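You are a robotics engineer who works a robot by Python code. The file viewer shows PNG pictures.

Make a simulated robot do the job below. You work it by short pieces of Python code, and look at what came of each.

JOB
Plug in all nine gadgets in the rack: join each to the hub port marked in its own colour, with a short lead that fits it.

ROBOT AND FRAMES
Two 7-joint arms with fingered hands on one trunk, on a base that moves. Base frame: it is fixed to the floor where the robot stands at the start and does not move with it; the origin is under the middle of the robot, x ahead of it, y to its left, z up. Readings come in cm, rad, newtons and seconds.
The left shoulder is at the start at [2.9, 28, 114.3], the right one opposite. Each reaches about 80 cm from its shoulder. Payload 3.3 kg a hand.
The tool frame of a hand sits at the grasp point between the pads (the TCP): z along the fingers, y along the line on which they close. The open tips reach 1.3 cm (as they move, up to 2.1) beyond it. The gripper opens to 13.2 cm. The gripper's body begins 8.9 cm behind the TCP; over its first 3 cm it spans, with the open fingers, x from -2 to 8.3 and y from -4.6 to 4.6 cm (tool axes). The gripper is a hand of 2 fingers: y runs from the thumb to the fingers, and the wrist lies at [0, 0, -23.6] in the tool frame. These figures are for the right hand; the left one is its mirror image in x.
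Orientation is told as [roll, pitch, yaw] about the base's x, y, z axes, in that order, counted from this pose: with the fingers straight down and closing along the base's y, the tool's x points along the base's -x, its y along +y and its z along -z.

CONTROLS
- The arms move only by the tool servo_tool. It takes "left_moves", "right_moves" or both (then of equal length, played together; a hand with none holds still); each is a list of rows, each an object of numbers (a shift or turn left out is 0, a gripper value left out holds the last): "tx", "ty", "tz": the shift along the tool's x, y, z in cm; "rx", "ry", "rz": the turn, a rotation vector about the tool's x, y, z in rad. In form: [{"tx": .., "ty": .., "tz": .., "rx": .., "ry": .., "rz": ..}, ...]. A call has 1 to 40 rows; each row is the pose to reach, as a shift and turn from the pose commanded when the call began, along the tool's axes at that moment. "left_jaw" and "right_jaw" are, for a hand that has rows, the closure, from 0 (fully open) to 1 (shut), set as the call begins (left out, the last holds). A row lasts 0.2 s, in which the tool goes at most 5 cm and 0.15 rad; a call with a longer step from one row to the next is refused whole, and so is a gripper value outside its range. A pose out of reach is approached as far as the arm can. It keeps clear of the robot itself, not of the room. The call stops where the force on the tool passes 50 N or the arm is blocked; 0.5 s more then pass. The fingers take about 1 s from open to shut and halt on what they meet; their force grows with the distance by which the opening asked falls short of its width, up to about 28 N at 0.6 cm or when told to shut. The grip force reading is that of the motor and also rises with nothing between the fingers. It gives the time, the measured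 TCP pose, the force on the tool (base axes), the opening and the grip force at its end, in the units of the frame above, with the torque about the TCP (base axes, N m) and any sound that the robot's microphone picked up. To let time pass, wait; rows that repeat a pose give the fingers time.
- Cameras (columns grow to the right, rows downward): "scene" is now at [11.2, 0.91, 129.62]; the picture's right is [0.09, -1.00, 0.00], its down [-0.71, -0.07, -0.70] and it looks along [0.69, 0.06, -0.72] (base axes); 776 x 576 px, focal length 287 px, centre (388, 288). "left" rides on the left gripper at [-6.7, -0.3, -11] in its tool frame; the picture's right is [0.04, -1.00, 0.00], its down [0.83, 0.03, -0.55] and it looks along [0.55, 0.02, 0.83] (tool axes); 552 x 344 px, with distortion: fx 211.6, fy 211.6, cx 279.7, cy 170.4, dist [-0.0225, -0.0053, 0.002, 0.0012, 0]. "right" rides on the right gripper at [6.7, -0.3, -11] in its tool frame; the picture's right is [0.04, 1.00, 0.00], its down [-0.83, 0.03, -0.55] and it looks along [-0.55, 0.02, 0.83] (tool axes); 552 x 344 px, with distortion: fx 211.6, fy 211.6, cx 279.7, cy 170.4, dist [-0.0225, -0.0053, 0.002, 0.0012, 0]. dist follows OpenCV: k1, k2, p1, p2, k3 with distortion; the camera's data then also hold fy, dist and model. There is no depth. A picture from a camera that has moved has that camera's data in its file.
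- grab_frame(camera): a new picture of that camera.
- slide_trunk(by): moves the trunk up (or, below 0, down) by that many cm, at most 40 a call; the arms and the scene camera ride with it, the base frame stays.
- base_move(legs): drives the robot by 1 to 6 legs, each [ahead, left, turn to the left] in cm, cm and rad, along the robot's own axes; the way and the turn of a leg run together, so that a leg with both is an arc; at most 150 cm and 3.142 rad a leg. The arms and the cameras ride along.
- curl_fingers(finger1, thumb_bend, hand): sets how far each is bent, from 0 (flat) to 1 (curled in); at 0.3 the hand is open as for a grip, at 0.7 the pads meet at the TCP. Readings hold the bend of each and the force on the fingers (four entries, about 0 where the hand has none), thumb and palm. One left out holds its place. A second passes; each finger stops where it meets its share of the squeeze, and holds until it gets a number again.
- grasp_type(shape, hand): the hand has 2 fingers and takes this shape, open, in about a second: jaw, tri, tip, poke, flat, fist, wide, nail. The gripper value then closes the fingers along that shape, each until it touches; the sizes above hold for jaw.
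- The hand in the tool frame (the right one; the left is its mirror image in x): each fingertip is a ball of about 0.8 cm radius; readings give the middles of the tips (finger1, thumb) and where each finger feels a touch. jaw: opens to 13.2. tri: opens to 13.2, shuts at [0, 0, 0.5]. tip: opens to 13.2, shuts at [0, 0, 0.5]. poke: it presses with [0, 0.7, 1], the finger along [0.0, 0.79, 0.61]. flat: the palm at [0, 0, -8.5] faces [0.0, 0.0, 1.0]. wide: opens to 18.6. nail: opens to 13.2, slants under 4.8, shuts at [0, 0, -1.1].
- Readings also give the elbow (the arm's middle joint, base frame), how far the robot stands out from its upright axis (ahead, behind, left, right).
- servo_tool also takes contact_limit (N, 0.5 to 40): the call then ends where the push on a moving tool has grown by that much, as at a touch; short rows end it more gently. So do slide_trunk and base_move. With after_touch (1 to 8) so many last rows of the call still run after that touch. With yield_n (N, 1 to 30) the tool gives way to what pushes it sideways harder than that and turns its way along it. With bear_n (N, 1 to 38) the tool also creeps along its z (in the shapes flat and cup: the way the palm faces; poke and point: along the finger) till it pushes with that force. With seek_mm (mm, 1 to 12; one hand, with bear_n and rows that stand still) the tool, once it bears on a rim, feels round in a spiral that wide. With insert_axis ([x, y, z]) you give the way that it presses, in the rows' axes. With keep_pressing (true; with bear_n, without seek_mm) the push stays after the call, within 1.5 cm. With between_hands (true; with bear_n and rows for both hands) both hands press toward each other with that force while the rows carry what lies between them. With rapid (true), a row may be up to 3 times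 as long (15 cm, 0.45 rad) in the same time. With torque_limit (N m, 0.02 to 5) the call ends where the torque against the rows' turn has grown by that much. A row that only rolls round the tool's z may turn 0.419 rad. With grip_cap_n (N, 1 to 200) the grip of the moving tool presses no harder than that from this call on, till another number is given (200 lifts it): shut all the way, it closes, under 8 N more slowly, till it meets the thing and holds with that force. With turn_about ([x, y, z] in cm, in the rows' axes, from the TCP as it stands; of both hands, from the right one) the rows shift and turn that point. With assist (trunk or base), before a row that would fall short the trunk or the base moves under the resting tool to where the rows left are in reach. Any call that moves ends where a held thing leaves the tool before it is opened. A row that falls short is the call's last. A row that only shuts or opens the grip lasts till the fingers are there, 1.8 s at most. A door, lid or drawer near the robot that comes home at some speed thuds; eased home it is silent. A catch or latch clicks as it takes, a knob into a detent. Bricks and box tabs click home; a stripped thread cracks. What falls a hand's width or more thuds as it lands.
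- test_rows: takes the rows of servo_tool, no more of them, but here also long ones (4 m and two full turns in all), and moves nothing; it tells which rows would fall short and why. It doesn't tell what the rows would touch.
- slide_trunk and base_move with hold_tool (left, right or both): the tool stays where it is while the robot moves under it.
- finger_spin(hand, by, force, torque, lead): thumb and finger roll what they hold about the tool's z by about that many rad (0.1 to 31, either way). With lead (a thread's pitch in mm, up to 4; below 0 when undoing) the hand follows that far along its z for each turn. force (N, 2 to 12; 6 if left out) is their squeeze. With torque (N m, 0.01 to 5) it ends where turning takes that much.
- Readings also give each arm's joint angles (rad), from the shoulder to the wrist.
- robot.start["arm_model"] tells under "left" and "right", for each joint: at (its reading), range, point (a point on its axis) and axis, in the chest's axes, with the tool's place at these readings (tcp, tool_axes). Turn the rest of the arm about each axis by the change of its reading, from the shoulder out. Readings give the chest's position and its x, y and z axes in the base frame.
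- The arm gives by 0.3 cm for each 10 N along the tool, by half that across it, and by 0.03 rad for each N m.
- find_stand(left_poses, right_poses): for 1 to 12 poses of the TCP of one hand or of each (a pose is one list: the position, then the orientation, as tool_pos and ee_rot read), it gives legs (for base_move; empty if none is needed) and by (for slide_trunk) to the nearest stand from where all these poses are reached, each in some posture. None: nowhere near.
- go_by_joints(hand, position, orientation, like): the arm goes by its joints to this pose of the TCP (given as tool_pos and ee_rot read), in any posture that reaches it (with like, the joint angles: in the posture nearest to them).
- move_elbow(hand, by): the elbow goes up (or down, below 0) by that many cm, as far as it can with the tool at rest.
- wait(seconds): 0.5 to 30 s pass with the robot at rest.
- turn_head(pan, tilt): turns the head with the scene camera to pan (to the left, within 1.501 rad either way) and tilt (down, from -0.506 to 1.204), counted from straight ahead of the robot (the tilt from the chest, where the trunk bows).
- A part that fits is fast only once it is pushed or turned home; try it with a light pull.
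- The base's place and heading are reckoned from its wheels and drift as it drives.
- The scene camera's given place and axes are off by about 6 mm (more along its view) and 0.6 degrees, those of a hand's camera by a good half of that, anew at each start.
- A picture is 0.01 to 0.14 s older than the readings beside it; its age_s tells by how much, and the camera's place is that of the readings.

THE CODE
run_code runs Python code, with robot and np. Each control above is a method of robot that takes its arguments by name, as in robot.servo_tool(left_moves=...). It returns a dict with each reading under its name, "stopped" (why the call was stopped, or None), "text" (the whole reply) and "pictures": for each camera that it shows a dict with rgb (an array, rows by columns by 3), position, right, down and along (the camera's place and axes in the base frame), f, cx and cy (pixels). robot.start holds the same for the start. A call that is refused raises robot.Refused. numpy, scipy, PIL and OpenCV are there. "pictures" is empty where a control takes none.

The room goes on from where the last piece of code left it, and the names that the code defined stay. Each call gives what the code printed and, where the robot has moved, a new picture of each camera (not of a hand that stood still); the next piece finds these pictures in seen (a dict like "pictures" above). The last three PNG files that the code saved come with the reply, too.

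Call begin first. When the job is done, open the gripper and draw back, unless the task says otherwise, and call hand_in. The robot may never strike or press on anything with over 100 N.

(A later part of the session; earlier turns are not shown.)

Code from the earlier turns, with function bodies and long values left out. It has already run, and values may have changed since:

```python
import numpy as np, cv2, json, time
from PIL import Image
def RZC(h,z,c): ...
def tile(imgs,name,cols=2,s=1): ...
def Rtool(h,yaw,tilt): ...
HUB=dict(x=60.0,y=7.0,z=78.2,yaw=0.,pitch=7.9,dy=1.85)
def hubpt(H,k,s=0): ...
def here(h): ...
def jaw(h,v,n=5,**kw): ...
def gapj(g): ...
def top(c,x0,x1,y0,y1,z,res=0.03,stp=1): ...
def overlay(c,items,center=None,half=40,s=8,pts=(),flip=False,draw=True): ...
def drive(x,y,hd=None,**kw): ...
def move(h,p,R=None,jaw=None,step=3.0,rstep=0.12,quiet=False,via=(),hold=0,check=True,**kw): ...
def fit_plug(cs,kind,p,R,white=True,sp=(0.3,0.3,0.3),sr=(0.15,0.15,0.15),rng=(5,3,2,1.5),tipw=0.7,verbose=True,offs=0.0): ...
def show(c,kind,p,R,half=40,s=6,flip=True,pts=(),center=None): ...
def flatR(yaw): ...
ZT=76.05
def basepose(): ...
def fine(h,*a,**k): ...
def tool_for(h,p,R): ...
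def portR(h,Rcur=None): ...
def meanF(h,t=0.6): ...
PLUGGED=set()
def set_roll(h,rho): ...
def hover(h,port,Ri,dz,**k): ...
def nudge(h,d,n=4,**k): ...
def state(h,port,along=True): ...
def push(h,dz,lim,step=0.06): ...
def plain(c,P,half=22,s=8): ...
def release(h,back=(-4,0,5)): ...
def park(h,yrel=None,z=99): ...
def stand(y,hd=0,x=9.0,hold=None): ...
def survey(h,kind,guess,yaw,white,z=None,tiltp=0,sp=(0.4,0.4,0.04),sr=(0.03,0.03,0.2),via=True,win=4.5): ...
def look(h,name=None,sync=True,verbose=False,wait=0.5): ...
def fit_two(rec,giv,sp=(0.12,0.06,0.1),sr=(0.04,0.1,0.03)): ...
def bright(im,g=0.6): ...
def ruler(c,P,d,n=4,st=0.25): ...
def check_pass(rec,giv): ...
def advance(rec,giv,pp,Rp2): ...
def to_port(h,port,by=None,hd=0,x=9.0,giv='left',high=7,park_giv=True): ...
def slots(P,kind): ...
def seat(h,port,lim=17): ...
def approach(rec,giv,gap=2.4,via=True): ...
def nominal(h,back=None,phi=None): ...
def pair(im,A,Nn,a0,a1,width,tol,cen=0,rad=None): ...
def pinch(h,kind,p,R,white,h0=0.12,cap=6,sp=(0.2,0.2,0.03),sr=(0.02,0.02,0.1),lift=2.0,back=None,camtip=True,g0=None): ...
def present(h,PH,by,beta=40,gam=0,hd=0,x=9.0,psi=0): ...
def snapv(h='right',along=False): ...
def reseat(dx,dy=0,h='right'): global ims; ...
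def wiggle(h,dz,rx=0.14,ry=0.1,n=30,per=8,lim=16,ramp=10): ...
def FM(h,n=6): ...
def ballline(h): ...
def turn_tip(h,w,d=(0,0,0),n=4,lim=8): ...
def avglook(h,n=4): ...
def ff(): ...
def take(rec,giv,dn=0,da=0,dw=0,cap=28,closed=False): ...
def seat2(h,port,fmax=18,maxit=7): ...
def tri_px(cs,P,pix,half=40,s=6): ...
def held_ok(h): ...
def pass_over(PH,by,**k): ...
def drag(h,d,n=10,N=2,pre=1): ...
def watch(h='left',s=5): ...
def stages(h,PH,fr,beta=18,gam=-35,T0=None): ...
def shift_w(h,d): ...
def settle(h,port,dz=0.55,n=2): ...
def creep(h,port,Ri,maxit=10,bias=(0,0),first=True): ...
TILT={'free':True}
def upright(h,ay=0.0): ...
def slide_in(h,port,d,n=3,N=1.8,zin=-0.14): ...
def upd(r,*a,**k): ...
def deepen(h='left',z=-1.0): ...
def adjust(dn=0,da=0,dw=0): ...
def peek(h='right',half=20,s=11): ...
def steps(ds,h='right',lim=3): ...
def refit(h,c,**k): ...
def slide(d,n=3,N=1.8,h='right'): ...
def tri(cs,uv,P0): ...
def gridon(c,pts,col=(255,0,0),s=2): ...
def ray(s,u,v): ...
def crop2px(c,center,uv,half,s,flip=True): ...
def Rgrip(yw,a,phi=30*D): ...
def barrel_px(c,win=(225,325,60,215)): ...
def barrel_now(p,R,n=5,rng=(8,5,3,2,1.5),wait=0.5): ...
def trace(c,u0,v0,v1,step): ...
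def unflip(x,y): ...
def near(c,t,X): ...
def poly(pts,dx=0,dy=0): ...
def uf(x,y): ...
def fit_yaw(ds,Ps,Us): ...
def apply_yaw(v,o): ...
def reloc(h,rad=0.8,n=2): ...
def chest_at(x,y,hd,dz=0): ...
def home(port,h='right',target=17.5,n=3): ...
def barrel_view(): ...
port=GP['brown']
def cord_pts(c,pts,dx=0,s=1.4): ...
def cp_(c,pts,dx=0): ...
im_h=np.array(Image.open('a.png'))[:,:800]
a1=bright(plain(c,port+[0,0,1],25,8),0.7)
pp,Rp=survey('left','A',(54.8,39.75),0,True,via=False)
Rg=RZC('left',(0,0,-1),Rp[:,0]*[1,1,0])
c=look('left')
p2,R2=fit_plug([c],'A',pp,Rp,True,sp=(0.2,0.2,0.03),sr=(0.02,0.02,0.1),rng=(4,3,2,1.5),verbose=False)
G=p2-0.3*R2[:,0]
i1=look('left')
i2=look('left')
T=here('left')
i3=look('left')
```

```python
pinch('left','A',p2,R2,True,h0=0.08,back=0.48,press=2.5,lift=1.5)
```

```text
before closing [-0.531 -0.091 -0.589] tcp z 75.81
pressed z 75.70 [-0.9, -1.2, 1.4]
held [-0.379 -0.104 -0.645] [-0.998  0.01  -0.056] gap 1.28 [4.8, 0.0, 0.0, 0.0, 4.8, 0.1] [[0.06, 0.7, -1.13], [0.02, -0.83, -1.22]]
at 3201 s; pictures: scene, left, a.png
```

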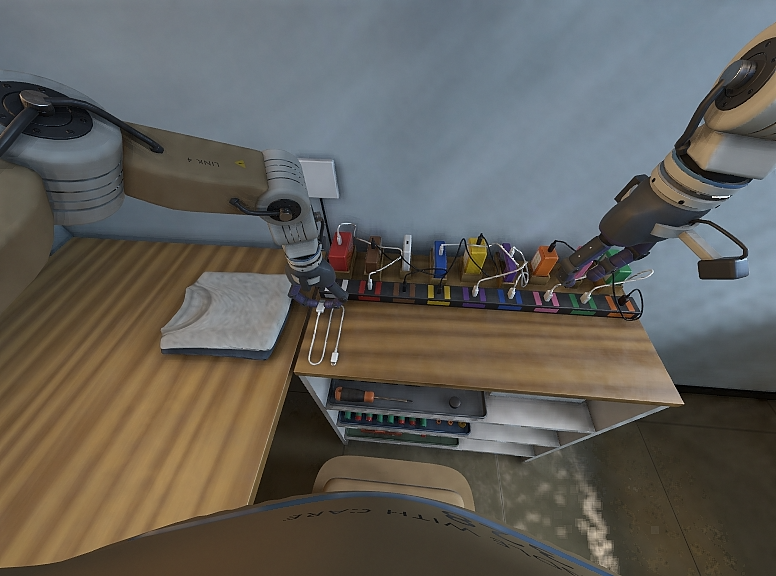

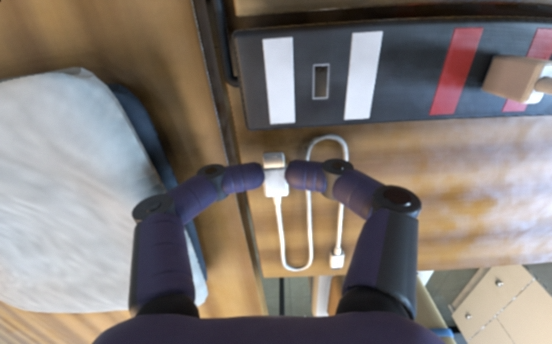

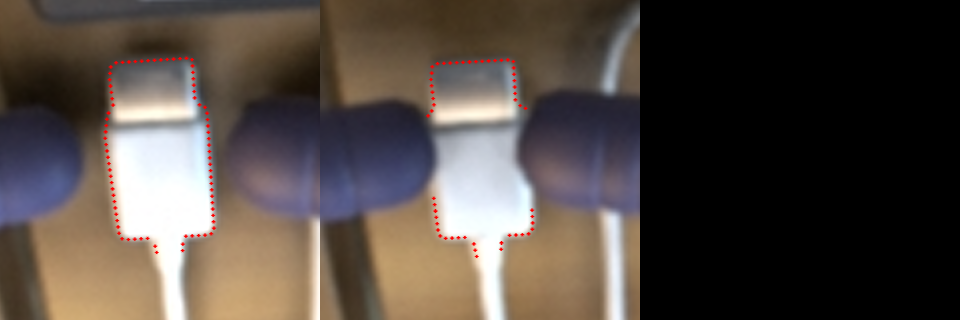

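```python
deepen('left',-0.95)
T=here('left'); move('left',T[0]+[-1,-0.5,3],None,step=1,quiet=True)
pass_over((50,27.5,89),21.8)
```

```text
[-0.572 -0.122 -0.95 ]
left pos [50.   26.29 88.95] rot [-0.016  0.928  1.562] F [0.3, 0.3, -0.2] gap 1.27 grip 5.8 q [ 1.42  0.7  -1.59  1.75 -0.64  0.28 -0.47] | stop: None
ball mid in plug frame [-1.533  0.142  0.133]
at 3215 s; pictures: scene, right, left, a.png
```

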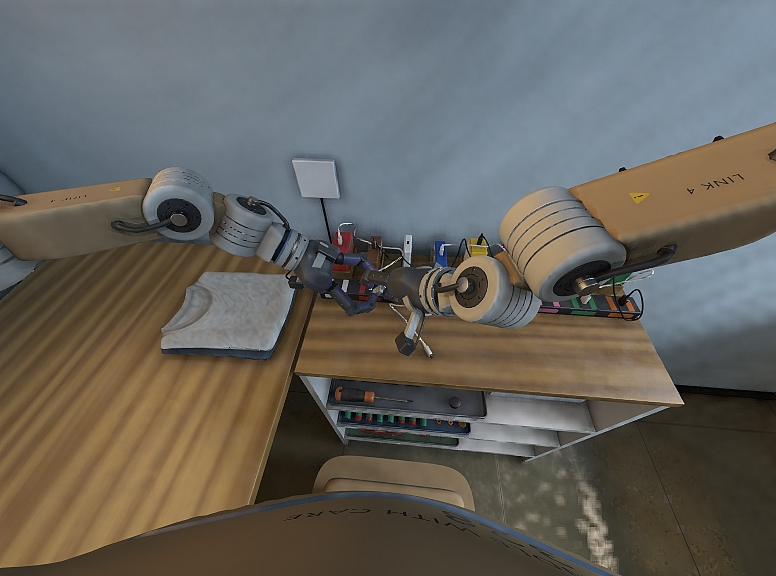

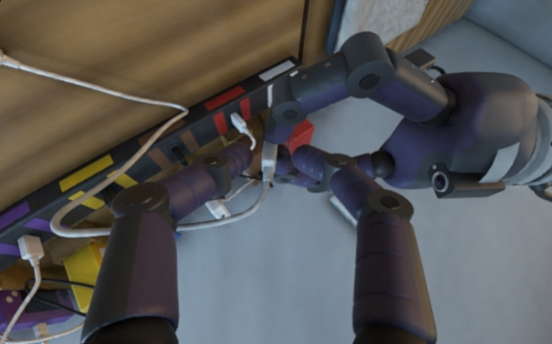

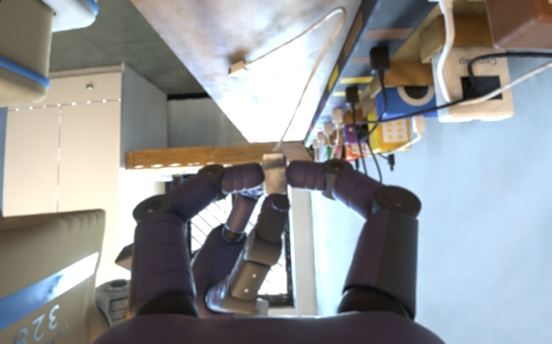

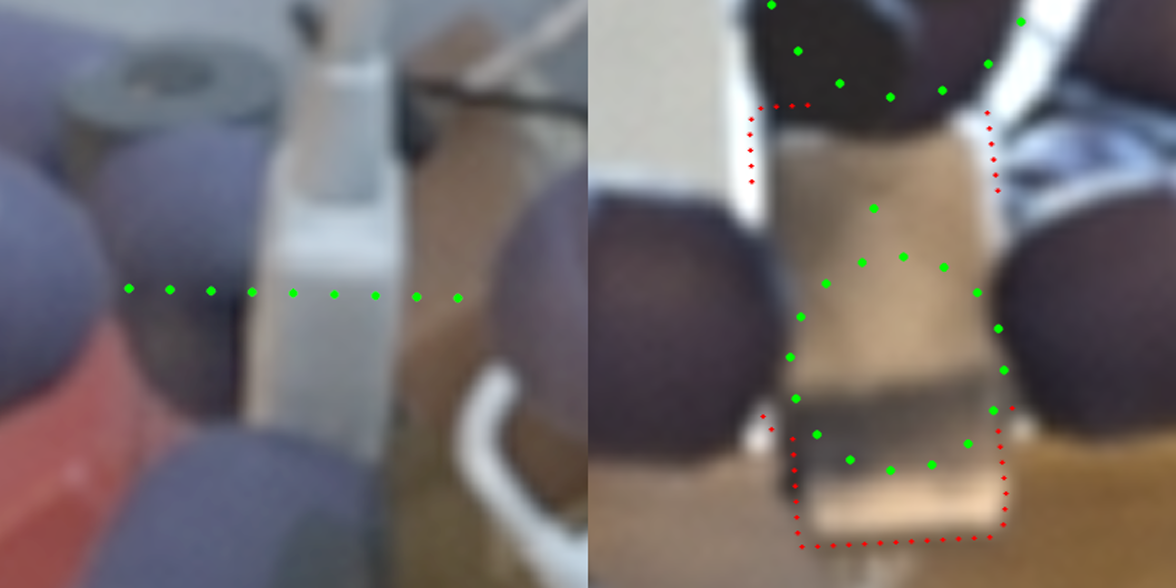

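```python
take('right','left',dn=-0.19,da=0.02,dw=0.0); ff()
```

```text
closed [8.2, 0.0, 0.1, 0.0, 7.1, 0.0] [[-0.17, 0.63, 0.82], [0.01, -0.4, 0.43]]
firm 0.34 [25.7, 0.0, 0.0, 0.0, 25.7, 0.0] [[0.01, 0.5, 0.52], [0.07, -0.28, 0.42]]
lean change -0.061 shift seen [0.045 0.165 0.006]
refit front 77 w0.91 relief 26 w0.56 a [ 0.055  0.668 -0.742] ball [-1.468 -0.    -0.038]
right 0.34 [25.6, 0.0, 0.0, 0.0, 25.8, 0.0] [[0.03, 0.52, 0.48], [0.0, -0.26, 0.32]] [[0.0, 0.87, 0.53], [0.04, -0.79, 0.4]]
left 3.05 [0.0, 0.0, 0.1, 0.0, 0.1, 0.1] None [[0.08, 2.28, -1.03], [0.0, -2.53, -1.14]]
at 3225 s; pictures: scene, right, left, a.png
```

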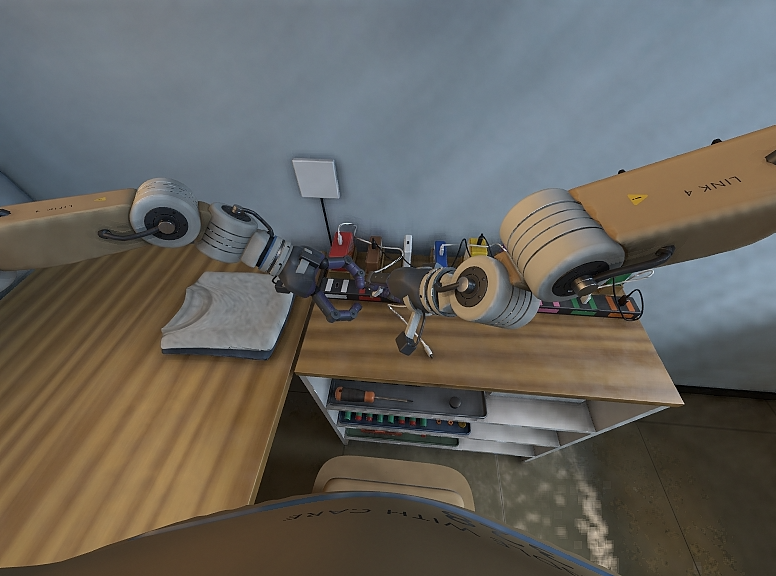

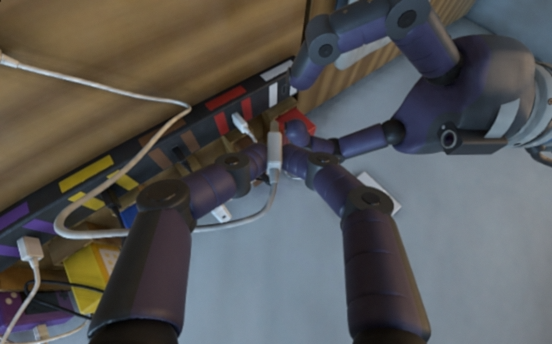

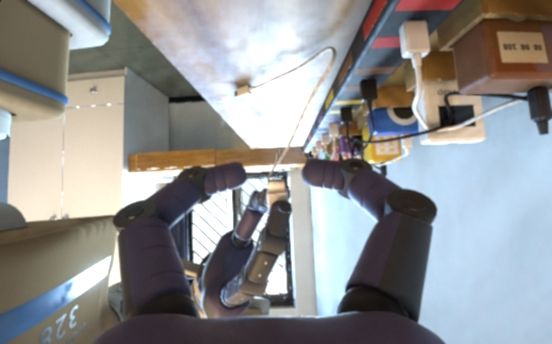

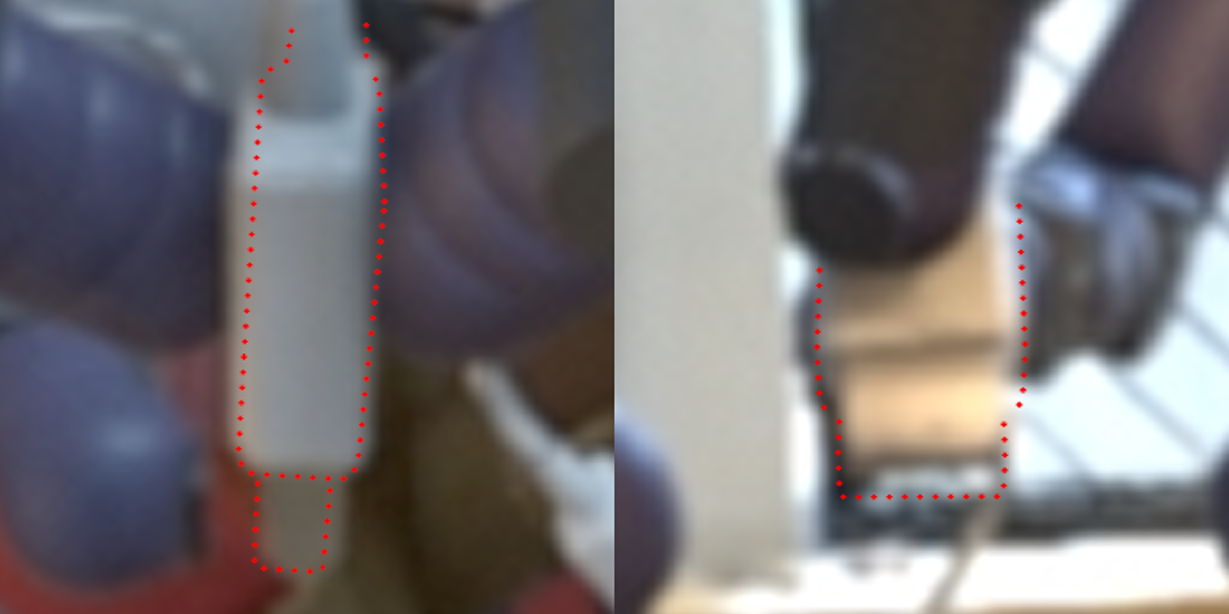

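```python
port=hubpt(HUB,0); shift_w('right',-0.14)
T=here('left'); move('left',T[0]+[-3,7,5],None,step=2.5,quiet=True,contact_limit=3); park('left')
drive(6.3,21.8,None,hold_tool='right'); drive(6.3,21.8,15,hold_tool='right')
Ri=portR('right'); move('right',*tool_for('right',np.array([51,28,88]),Ri),step=1.5,rstep=0.1,quiet=True)
b=basepose(); drive(b[0],b[1],30,hold_tool='right'); reloc('right'); print(basepose())
Ri=to_port('right',port,park_giv=False)
Ri=settle('right',port,n=2)
```

```text
base [ 6.275 21.725 -0.007] None
base [ 6.246 21.778  0.265] None
base [ 6.123 21.808  0.526] None
reloc [3, 3] span 7.7163682937306035 [ 0.292 -0.096  0.001] 0.20395448632490343
[ 6.133 21.809  0.525]
refit front 105 w0.91 relief 32 w0.56 a [ 0.002 -0.083 -0.997] ball [-1.391 -0.14  -0.113]
tip-port [0.22  0.02  1.155] nm 1
refit front 118 w0.93 relief 37 w0.58 a [-0.003  0.002 -1.   ] ball [-1.39  -0.14  -0.114]
refit front 121 w0.93 relief 39 w0.56 a [-0.001  0.007 -1.   ] ball [-1.39  -0.14  -0.114]
tip-port [-0.023 -0.039  0.583] nm 1
at 3254 s; pictures: scene, right, left, a.png
```

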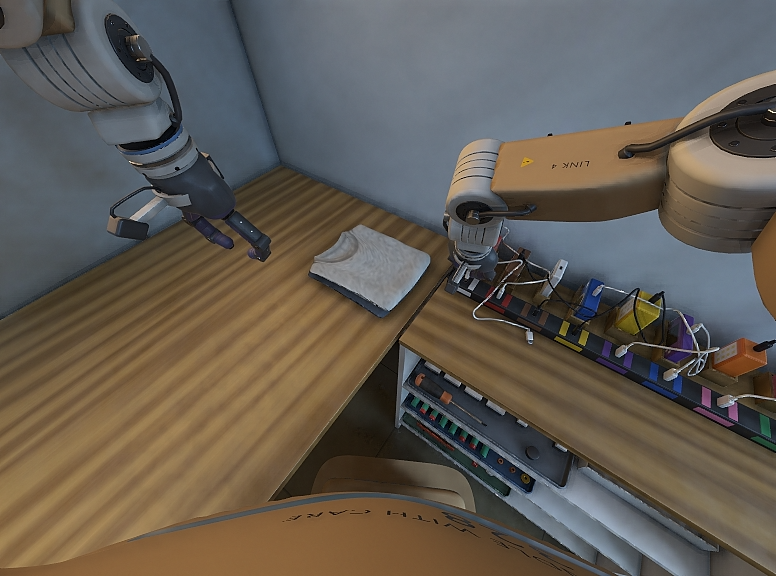

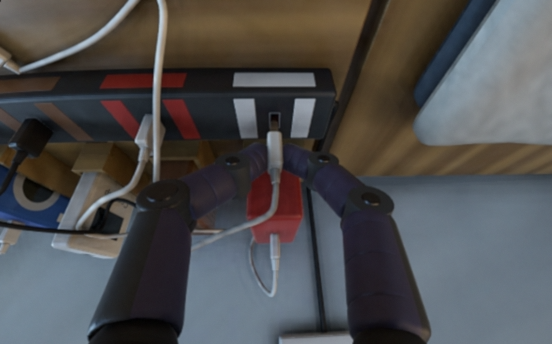

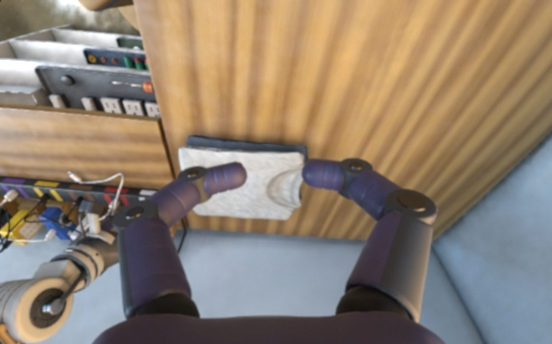

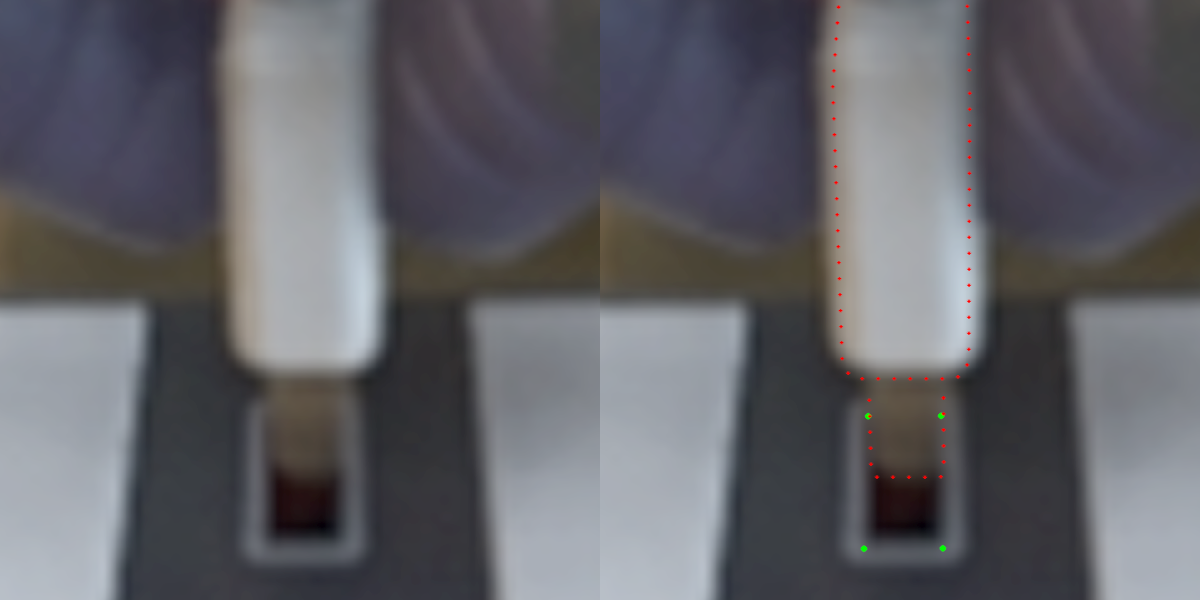

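```python
TILT['free']=False
creep('right',port,Ri,bias=(0.06,0))
```

```text
tip-port [-0.023 -0.044  0.584] tilt 0.007 F [0.05, -0.08, -0.31] nm 1
tip-port [ 0.008 -0.127  0.4  ] tilt 0.008 F [0.03, 0.04, -0.31] nm 1
tip-port [-0.064 -0.07   0.343] tilt 0.007 F [-0.23, 0.31, -0.47] nm 1
tip-port [ 0.15  -0.011  0.268] tilt 0.008 F [0.3, 0.0, 0.56] nm 1
tip-port [-0.062  0.107  0.092] tilt 0.006 F [-0.32, 0.43, 0.35] nm 0
tip-port [-0.017  0.034 -0.051] tilt 0.007 F [0.17, 0.06, -0.41] nm 0
tip-port [-0.082  0.081 -0.151] tilt 0.008 F [0.34, -0.17, -0.21] nm 0
tip-port [ 0.015  0.048 -0.107] tilt 0.008 F [0.09, 0.3, 0.43] nm 0
tip-port [-0.091  0.135 -0.246] tilt 0.008 F [1.21, 0.55, 0.52] nm 0
tip-port [ 0.001  0.082 -0.285] tilt 0.010 F [0.11, 0.89, 3.0] nm 0
at 3270 s; pictures: scene, right, a.png
```

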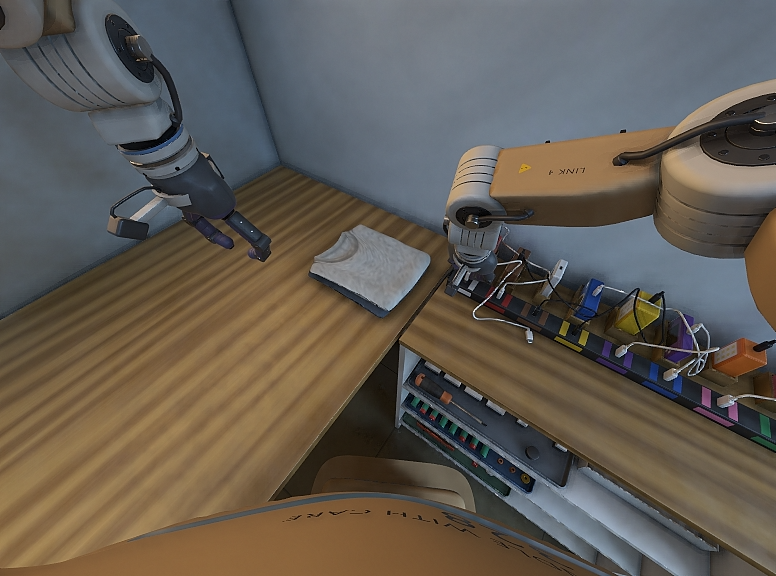

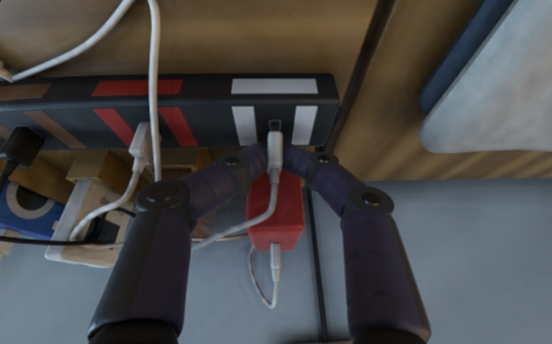

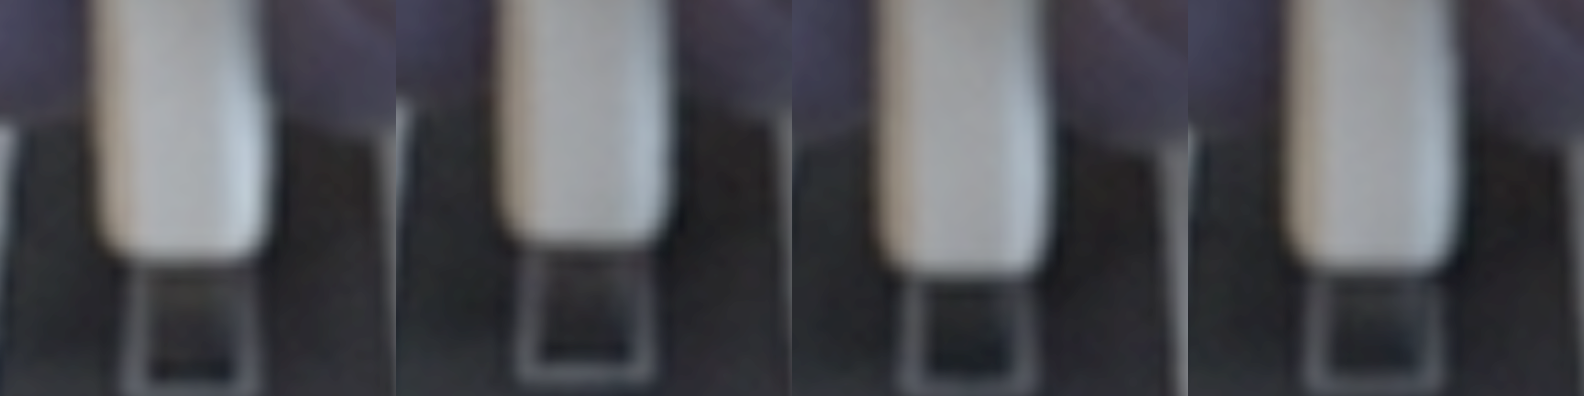

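```python
seat2('right',port)
```

```text
step 0 F [0.71 1.18 2.74] M [0.02 0.01 0.  ] sunk 0.00 
  step 1 F [2.07  0.133 8.89 ] M [ 0.017 -0.007  0.003] sunk 0.02 
  step 2 F [ 0.187 -0.863 11.47 ] M [-0.02   0.023 -0.003] sunk 0.41 
  step 3 F [-1.437 -1.02  13.077] M [-0.003  0.003  0.043] sunk 0.74 
   >> heard: snap
  step 4 F [-0.147  0.917 14.46 ] M [ 0.063 -0.02   0.02 ] sunk 0.76 SNAP
SNAP
at 3283 s; pictures: scene, right, a.png
```

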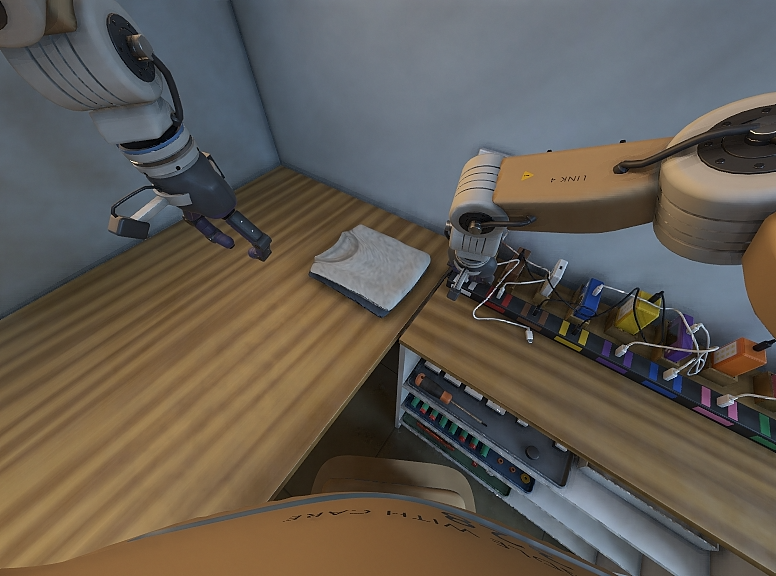

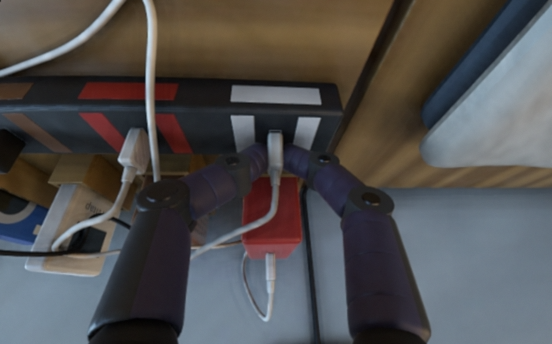

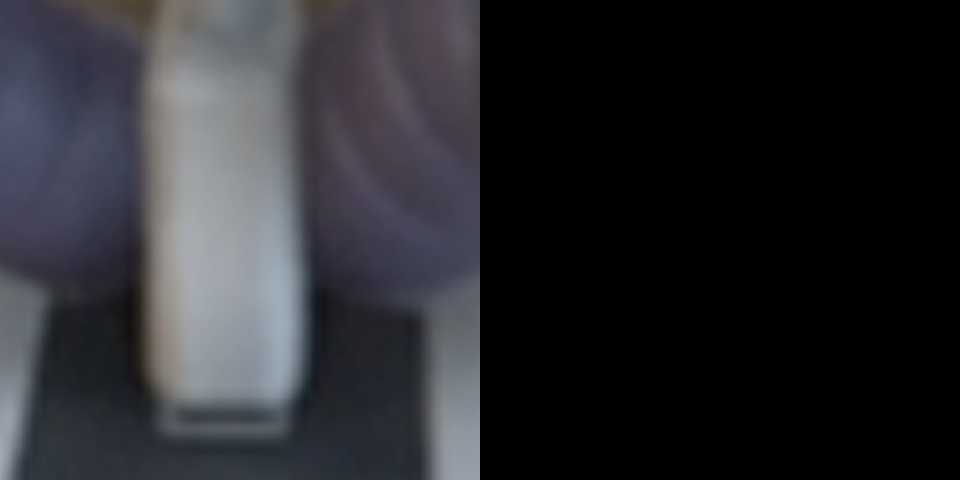

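```python
home(port,n=3,target=19)
```

```text
F [-0.425  0.962 14.249] z 80.30
F [-1.658 -0.513 17.84 ] z 80.26
F [-1.297 -0.538 16.99 ] z 80.26
F [-1.771 -1.108 19.881] z 80.14
at 3291 s; pictures: scene, a.png
```

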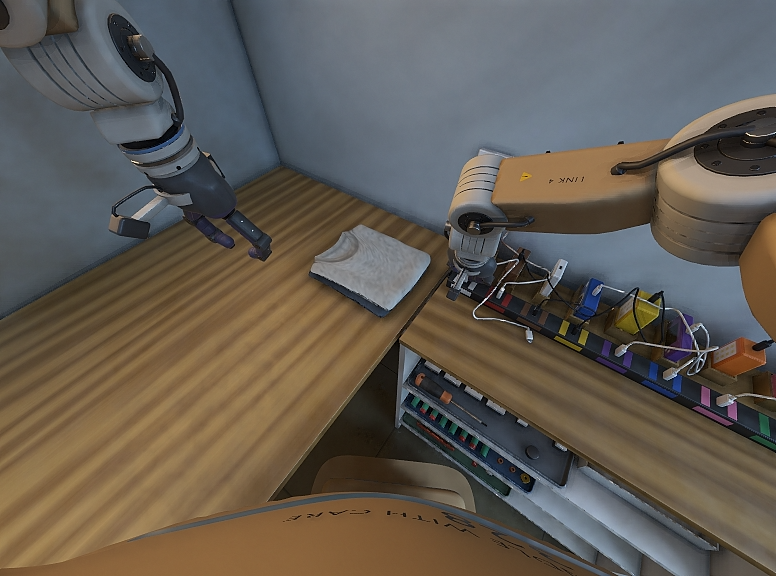

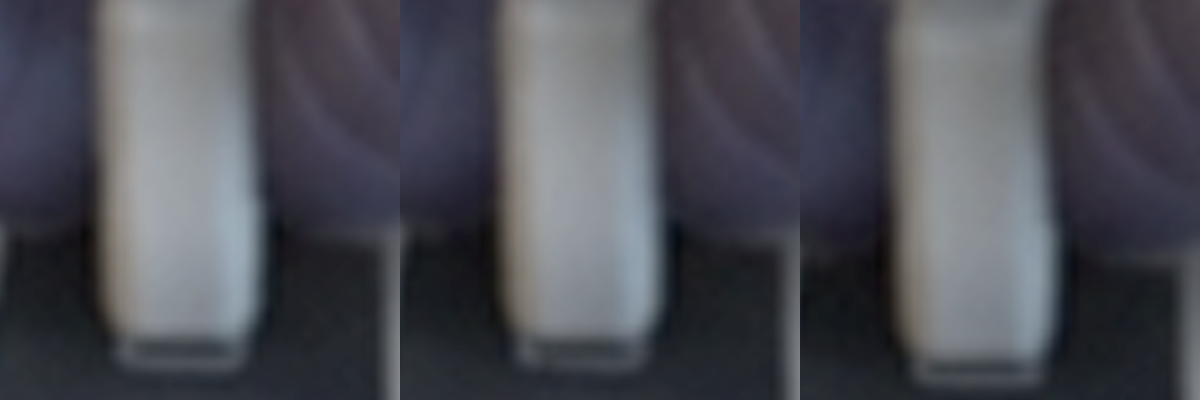

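```python
print(FM('right',4)); ff()
home(port,n=3,target=21)
```

```text
(array([-1.705, -1.262, 19.587]), array([ 0.028, -0.02 , -0.015]), array([0.016, 0.023, 0.015]))
right 0.51 [32.3, 0.0, 0.0, 0.0, 33.6, 0.0] [[-0.01, 0.46, 0.43], [-0.06, -0.31, 0.23]] [[0.03, 0.98, 0.46], [0.03, -0.83, 0.23]]
left 3.05 [0.0, 0.1, 0.0, 0.1, 0.1, 0.0] None [[0.08, 2.28, -1.03], [0.0, -2.53, -1.14]]
F [-2.054 -1.041 19.751] z 80.14
F [-0.15  -0.223 19.2  ] z 80.03
F [-1.498 -0.504 20.19 ] z 80.02
F [-0.892  0.024 20.35 ] z 80.00
at 3300 s; pictures: scene, a.png
```

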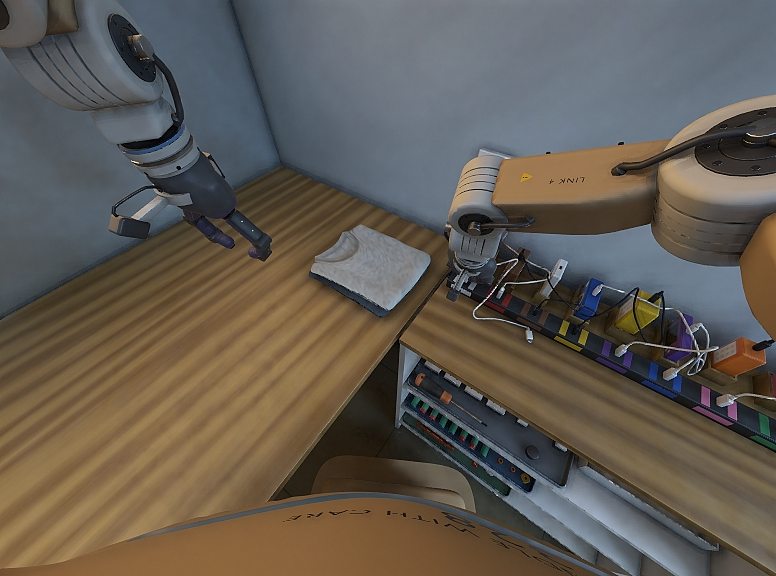

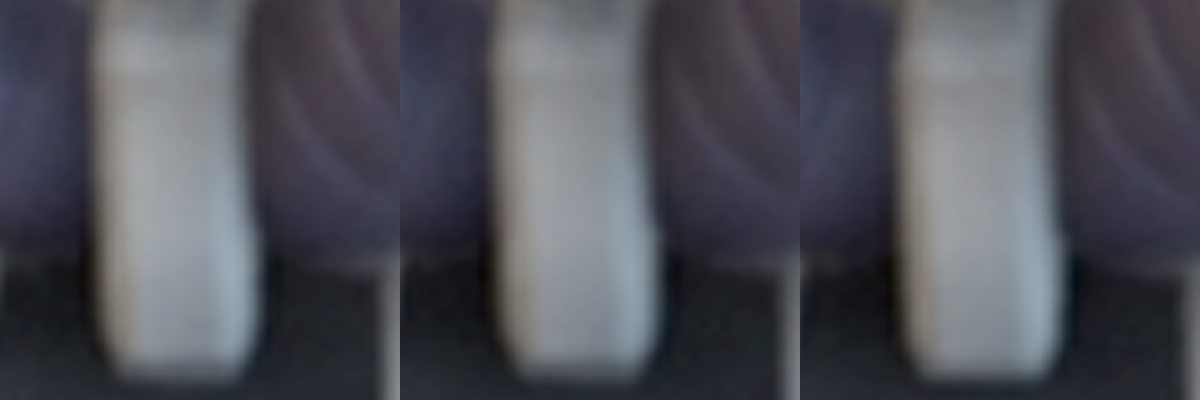

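```python
release('right',back=(-2.5,0,9)); TILT['free']=True; TILT['skip']=False
move('right',(47,27,93),Rtool('right',0,15),quiet=True,contact_limit=3)
c=look('right'); Image.fromarray(bright(top(c,42,64,14,42,76.4,0.035),0.7)).save('a.png')
```

```text
right pos [54.99 37.01 91.23] rot [ 0.05  -0.472  0.02 ] F [-0.1, -0.5, 0.3] gap 2.21 grip 0.0 q [ 2.04 -0.07 -2.04  1.5  -1.28  0.01  2.02] | stop: None
at 3316 s; pictures: scene, right, a.png
```

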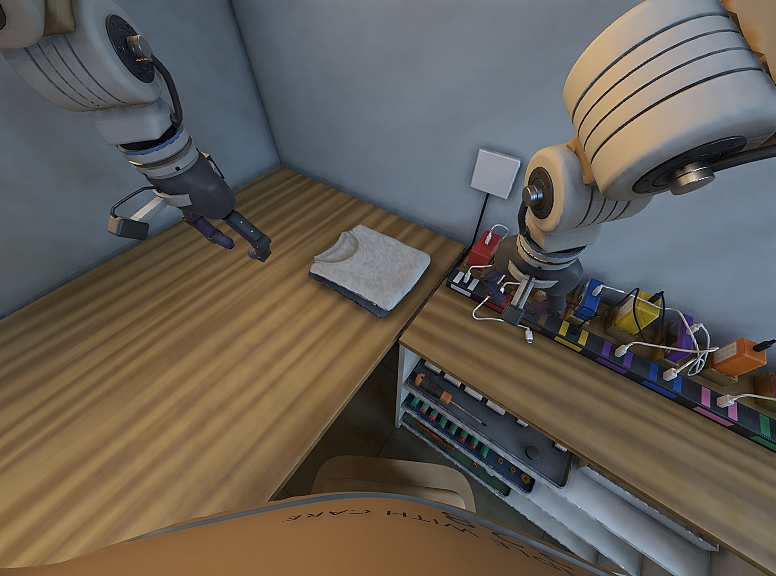

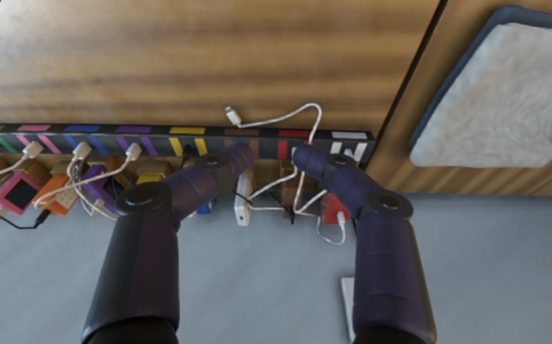

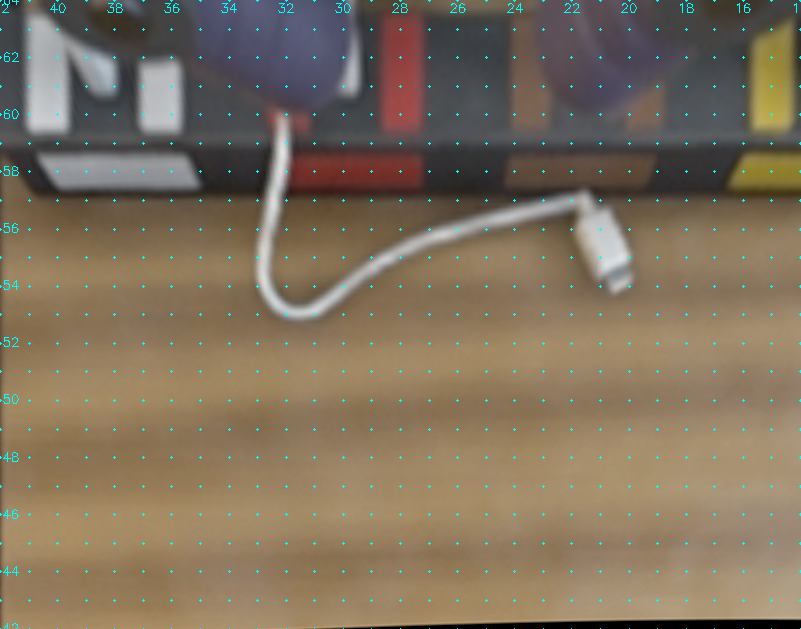

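```python
T=here('right'); move('right',T[0]+[0,-8,5],None,quiet=True,contact_limit=3); park('right')
stand(10.5); print(basepose())
move('left',(47,24,92),Rtool('left',0,0),step=3,quiet=True); move('left',(48,19,83),Rtool('left',0,0),step=2,quiet=True,contact_limit=3,jaw=gapj(1.8)); reloc('left')
move('left',(53,20.3,82),Rtool('left',10,0),step=1.5,quiet=True,contact_limit=3)
move('left',(54.5,20.6,80),Rtool('left',10,0),step=1.0,quiet=True,contact_limit=3)
c=look('left'); print(c['nm'],c['shift'])
pp,Rp=fit_plug([c],'C',np.array([54.5,20.5,ZT+0.31]),flatR(203),True,sp=(0.4,0.4,0.04),sr=(0.1,0.05,0.2),rng=(6,4,2,1.5))
tile([show(c,'C',pp,Rp,s=5,flip=False),top(c,50,59,15,26,76.4,9/400)],'a.png',2)
```

```text
base [ 6.406 21.793 -0.007] None
base [ 8.917 10.707 -0.007] None
[ 8.917 10.707 -0.007]
reloc [3, 3] span 23.1491048811918 [ 0.342 -0.067 -0.004] 0.2386783179780707
0 [0. 0. 0.]
fit C p [54.797 20.372 76.376] a [-0.9   -0.431 -0.069] n [-0.043 -0.07   0.997] d [-0.223  0.233  0.016 -0.046  0.068  0.046] pts [65] rms 0.25 offs
at 3342 s; pictures: scene, right, left, a.png
```

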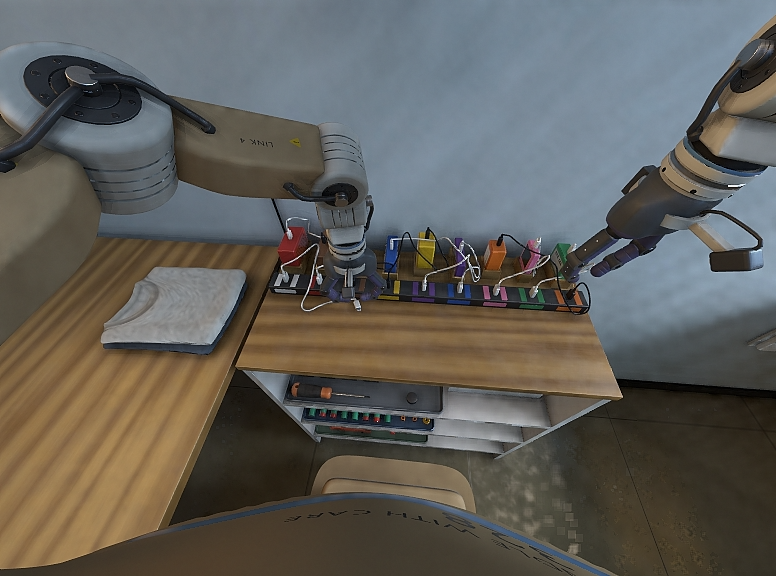

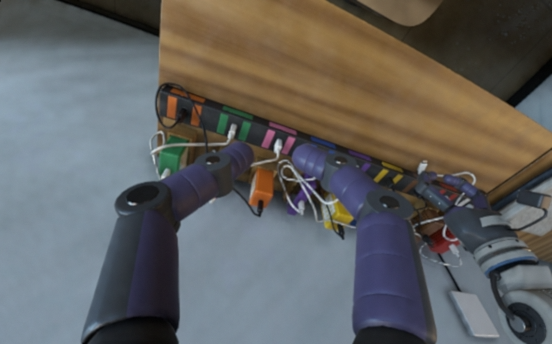

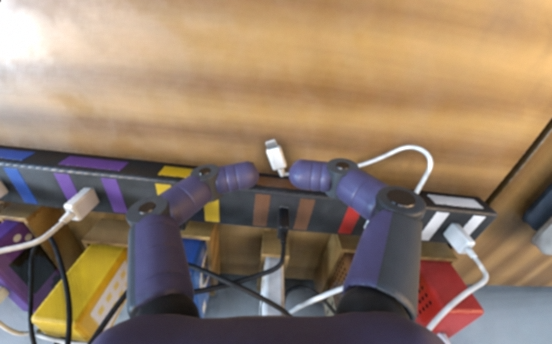

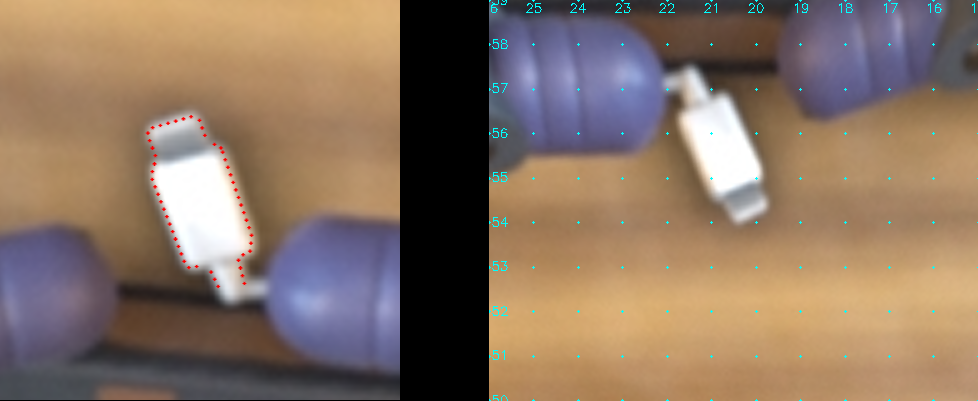

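```python
Rg=Rtool('left',8,0); G=pp-0.45*Rp[:,0]
jaw('left',gapj(2.3),n=3,quiet=True)
fine('left',(G[0],G[1],77.2),Rg,step=0.6,contact_limit=2,quiet=True); c=look('left')
p2,R2=fit_plug([c],'C',pp,Rp,True,sp=(0.2,0.2,0.03),sr=(0.05,0.05,0.1),rng=(4,3,2,1.5),verbose=False); G=p2-0.45*R2[:,0]
r=fine('left',(G[0],G[1],75.8),Rg,step=0.15,contact_limit=2); i1=look('left')
jaw('left',1.0,n=7,grip_cap_n=5,quiet=True); ff(); i2=look('left')
T=here('left'); fine('left',T[0]+[0,0,0.6],None,step=0.3,quiet=True); i3=look('left'); ff()
tile([overlay(c_,[('C',p2,R2)],center=c_['T'][0],half=36,s=6,flip=False,draw=False) for c_ in (i1,i2,i3)],'a.png',3)
```

```text
left pos [55.11 20.58 75.72] rot [-0.004  0.001 -3.005] F [0.4, 0.8, 1.3] gap 2.17 grip 0.1 q [ 1.69 -0.08 -2.19  1.09 -1.03  0.34  1.38] | stop: stopped in row 10 (left hand): the force on the tool changed by as much as was asked; the commanded pose now lies on the row's line, as far along as the tool got
right 2.22 [0.0, 0.1, 0.1, 0.0, 0.1, 0.0] None [[-0.02, 1.91, 0.42], [-0.01, -1.97, 0.43]]
left 0.88 [3.6, 0.0, 0.1, 0.0, 4.0, 0.0] [[0.0, 0.46, -0.9], [0.23, -0.87, -0.94]] [[0.04, 1.14, -1.1], [0.02, -1.38, -1.15]]
right 2.22 [0.0, 0.0, 0.1, 0.1, 0.0, 0.0] None [[-0.02, 1.91, 0.42], [-0.01, -1.97, 0.43]]
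left 0.82 [3.8, 0.0, 0.1, 0.0, 3.7, 0.0] [[0.04, 0.55, -0.88], [0.21, -0.82, -0.82]] [[0.04, 1.14, -1.1], [-0.07, -1.38, -1.13]]
at 3352 s; pictures: scene, left, a.png
```

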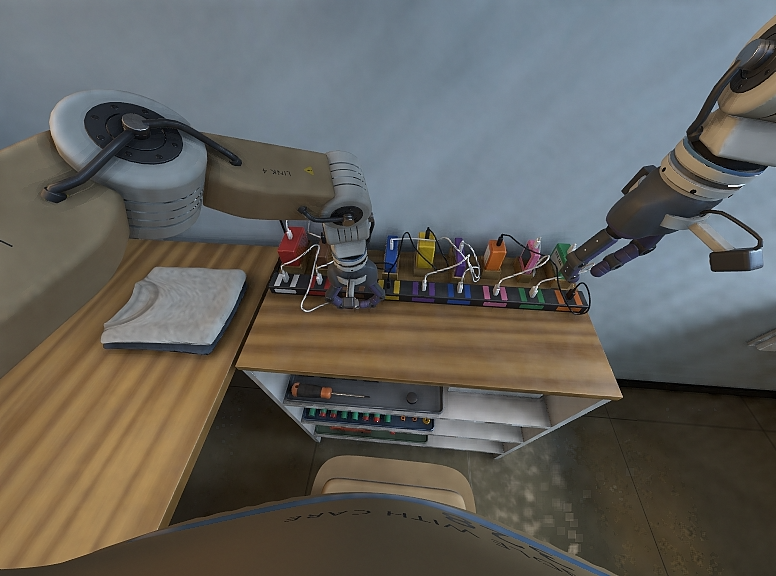

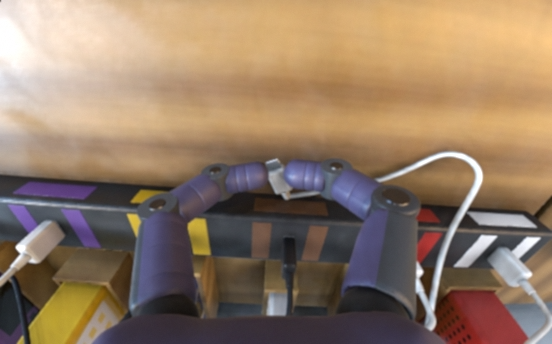

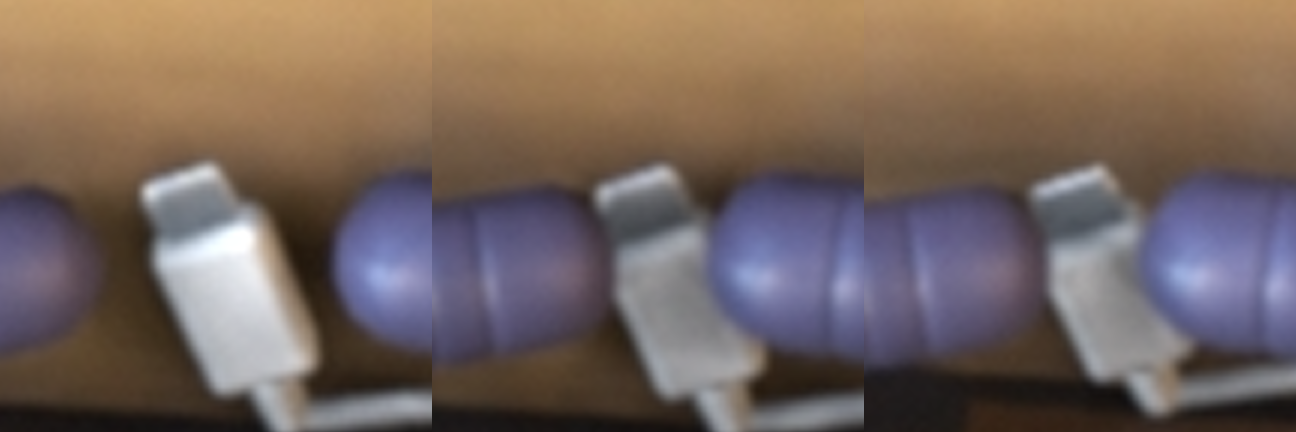

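```python
T=here('left')
fine('left',(48.5,19.5,76.25),None,via=[((52,20.3,76.4),None)],step=0.7,quiet=True,contact_limit=3); ff(); i1=look('left')
fine('left',(48.5,19.5,75.85),None,step=0.15,quiet=True,contact_limit=1.5)
jaw('left',gapj(2.4),n=4,quiet=True); i2=look('left')
T=here('left'); fine('left',T[0]+[0,0,3.5],None,step=0.7,quiet=True); i3=look('left')
tile([overlay(c_,[('C',p2,R2)],center=np.array([48.5,19.5,76.4]),half=44,s=5,flip=False,draw=False) for c_ in (i1,i2,i3)]+[top(i3,44,53,15,25,76.4,9/440)],'a.png',4)
```

```text
right 2.22 [0.0, 0.1, 0.0, 0.0, 0.0, 0.0] None [[-0.02, 1.91, 0.42], [-0.01, -1.97, 0.43]]
left 0.81 [3.6, 0.0, 0.1, 0.1, 3.4, 0.1] [[0.03, 0.55, -0.91], [0.14, -0.7, -0.91]] [[0.04, 1.14, -1.1], [-0.07, -1.38, -1.13]]
left pos [48.51 19.53 76.05] rot [-0.004  0.002 -3.009] F [-0.1, -0.1, 0.6] gap 0.69 grip 5.5 q [ 1.7   0.02 -2.06  1.48 -1.09  0.13  1.61] | stop: stopped in row 3 (left hand): the force on the tool changed by as much as was asked; the commanded pose now lies on the row's line, as far along as the tool got
at 3362 s; pictures: scene, left, a.png
```

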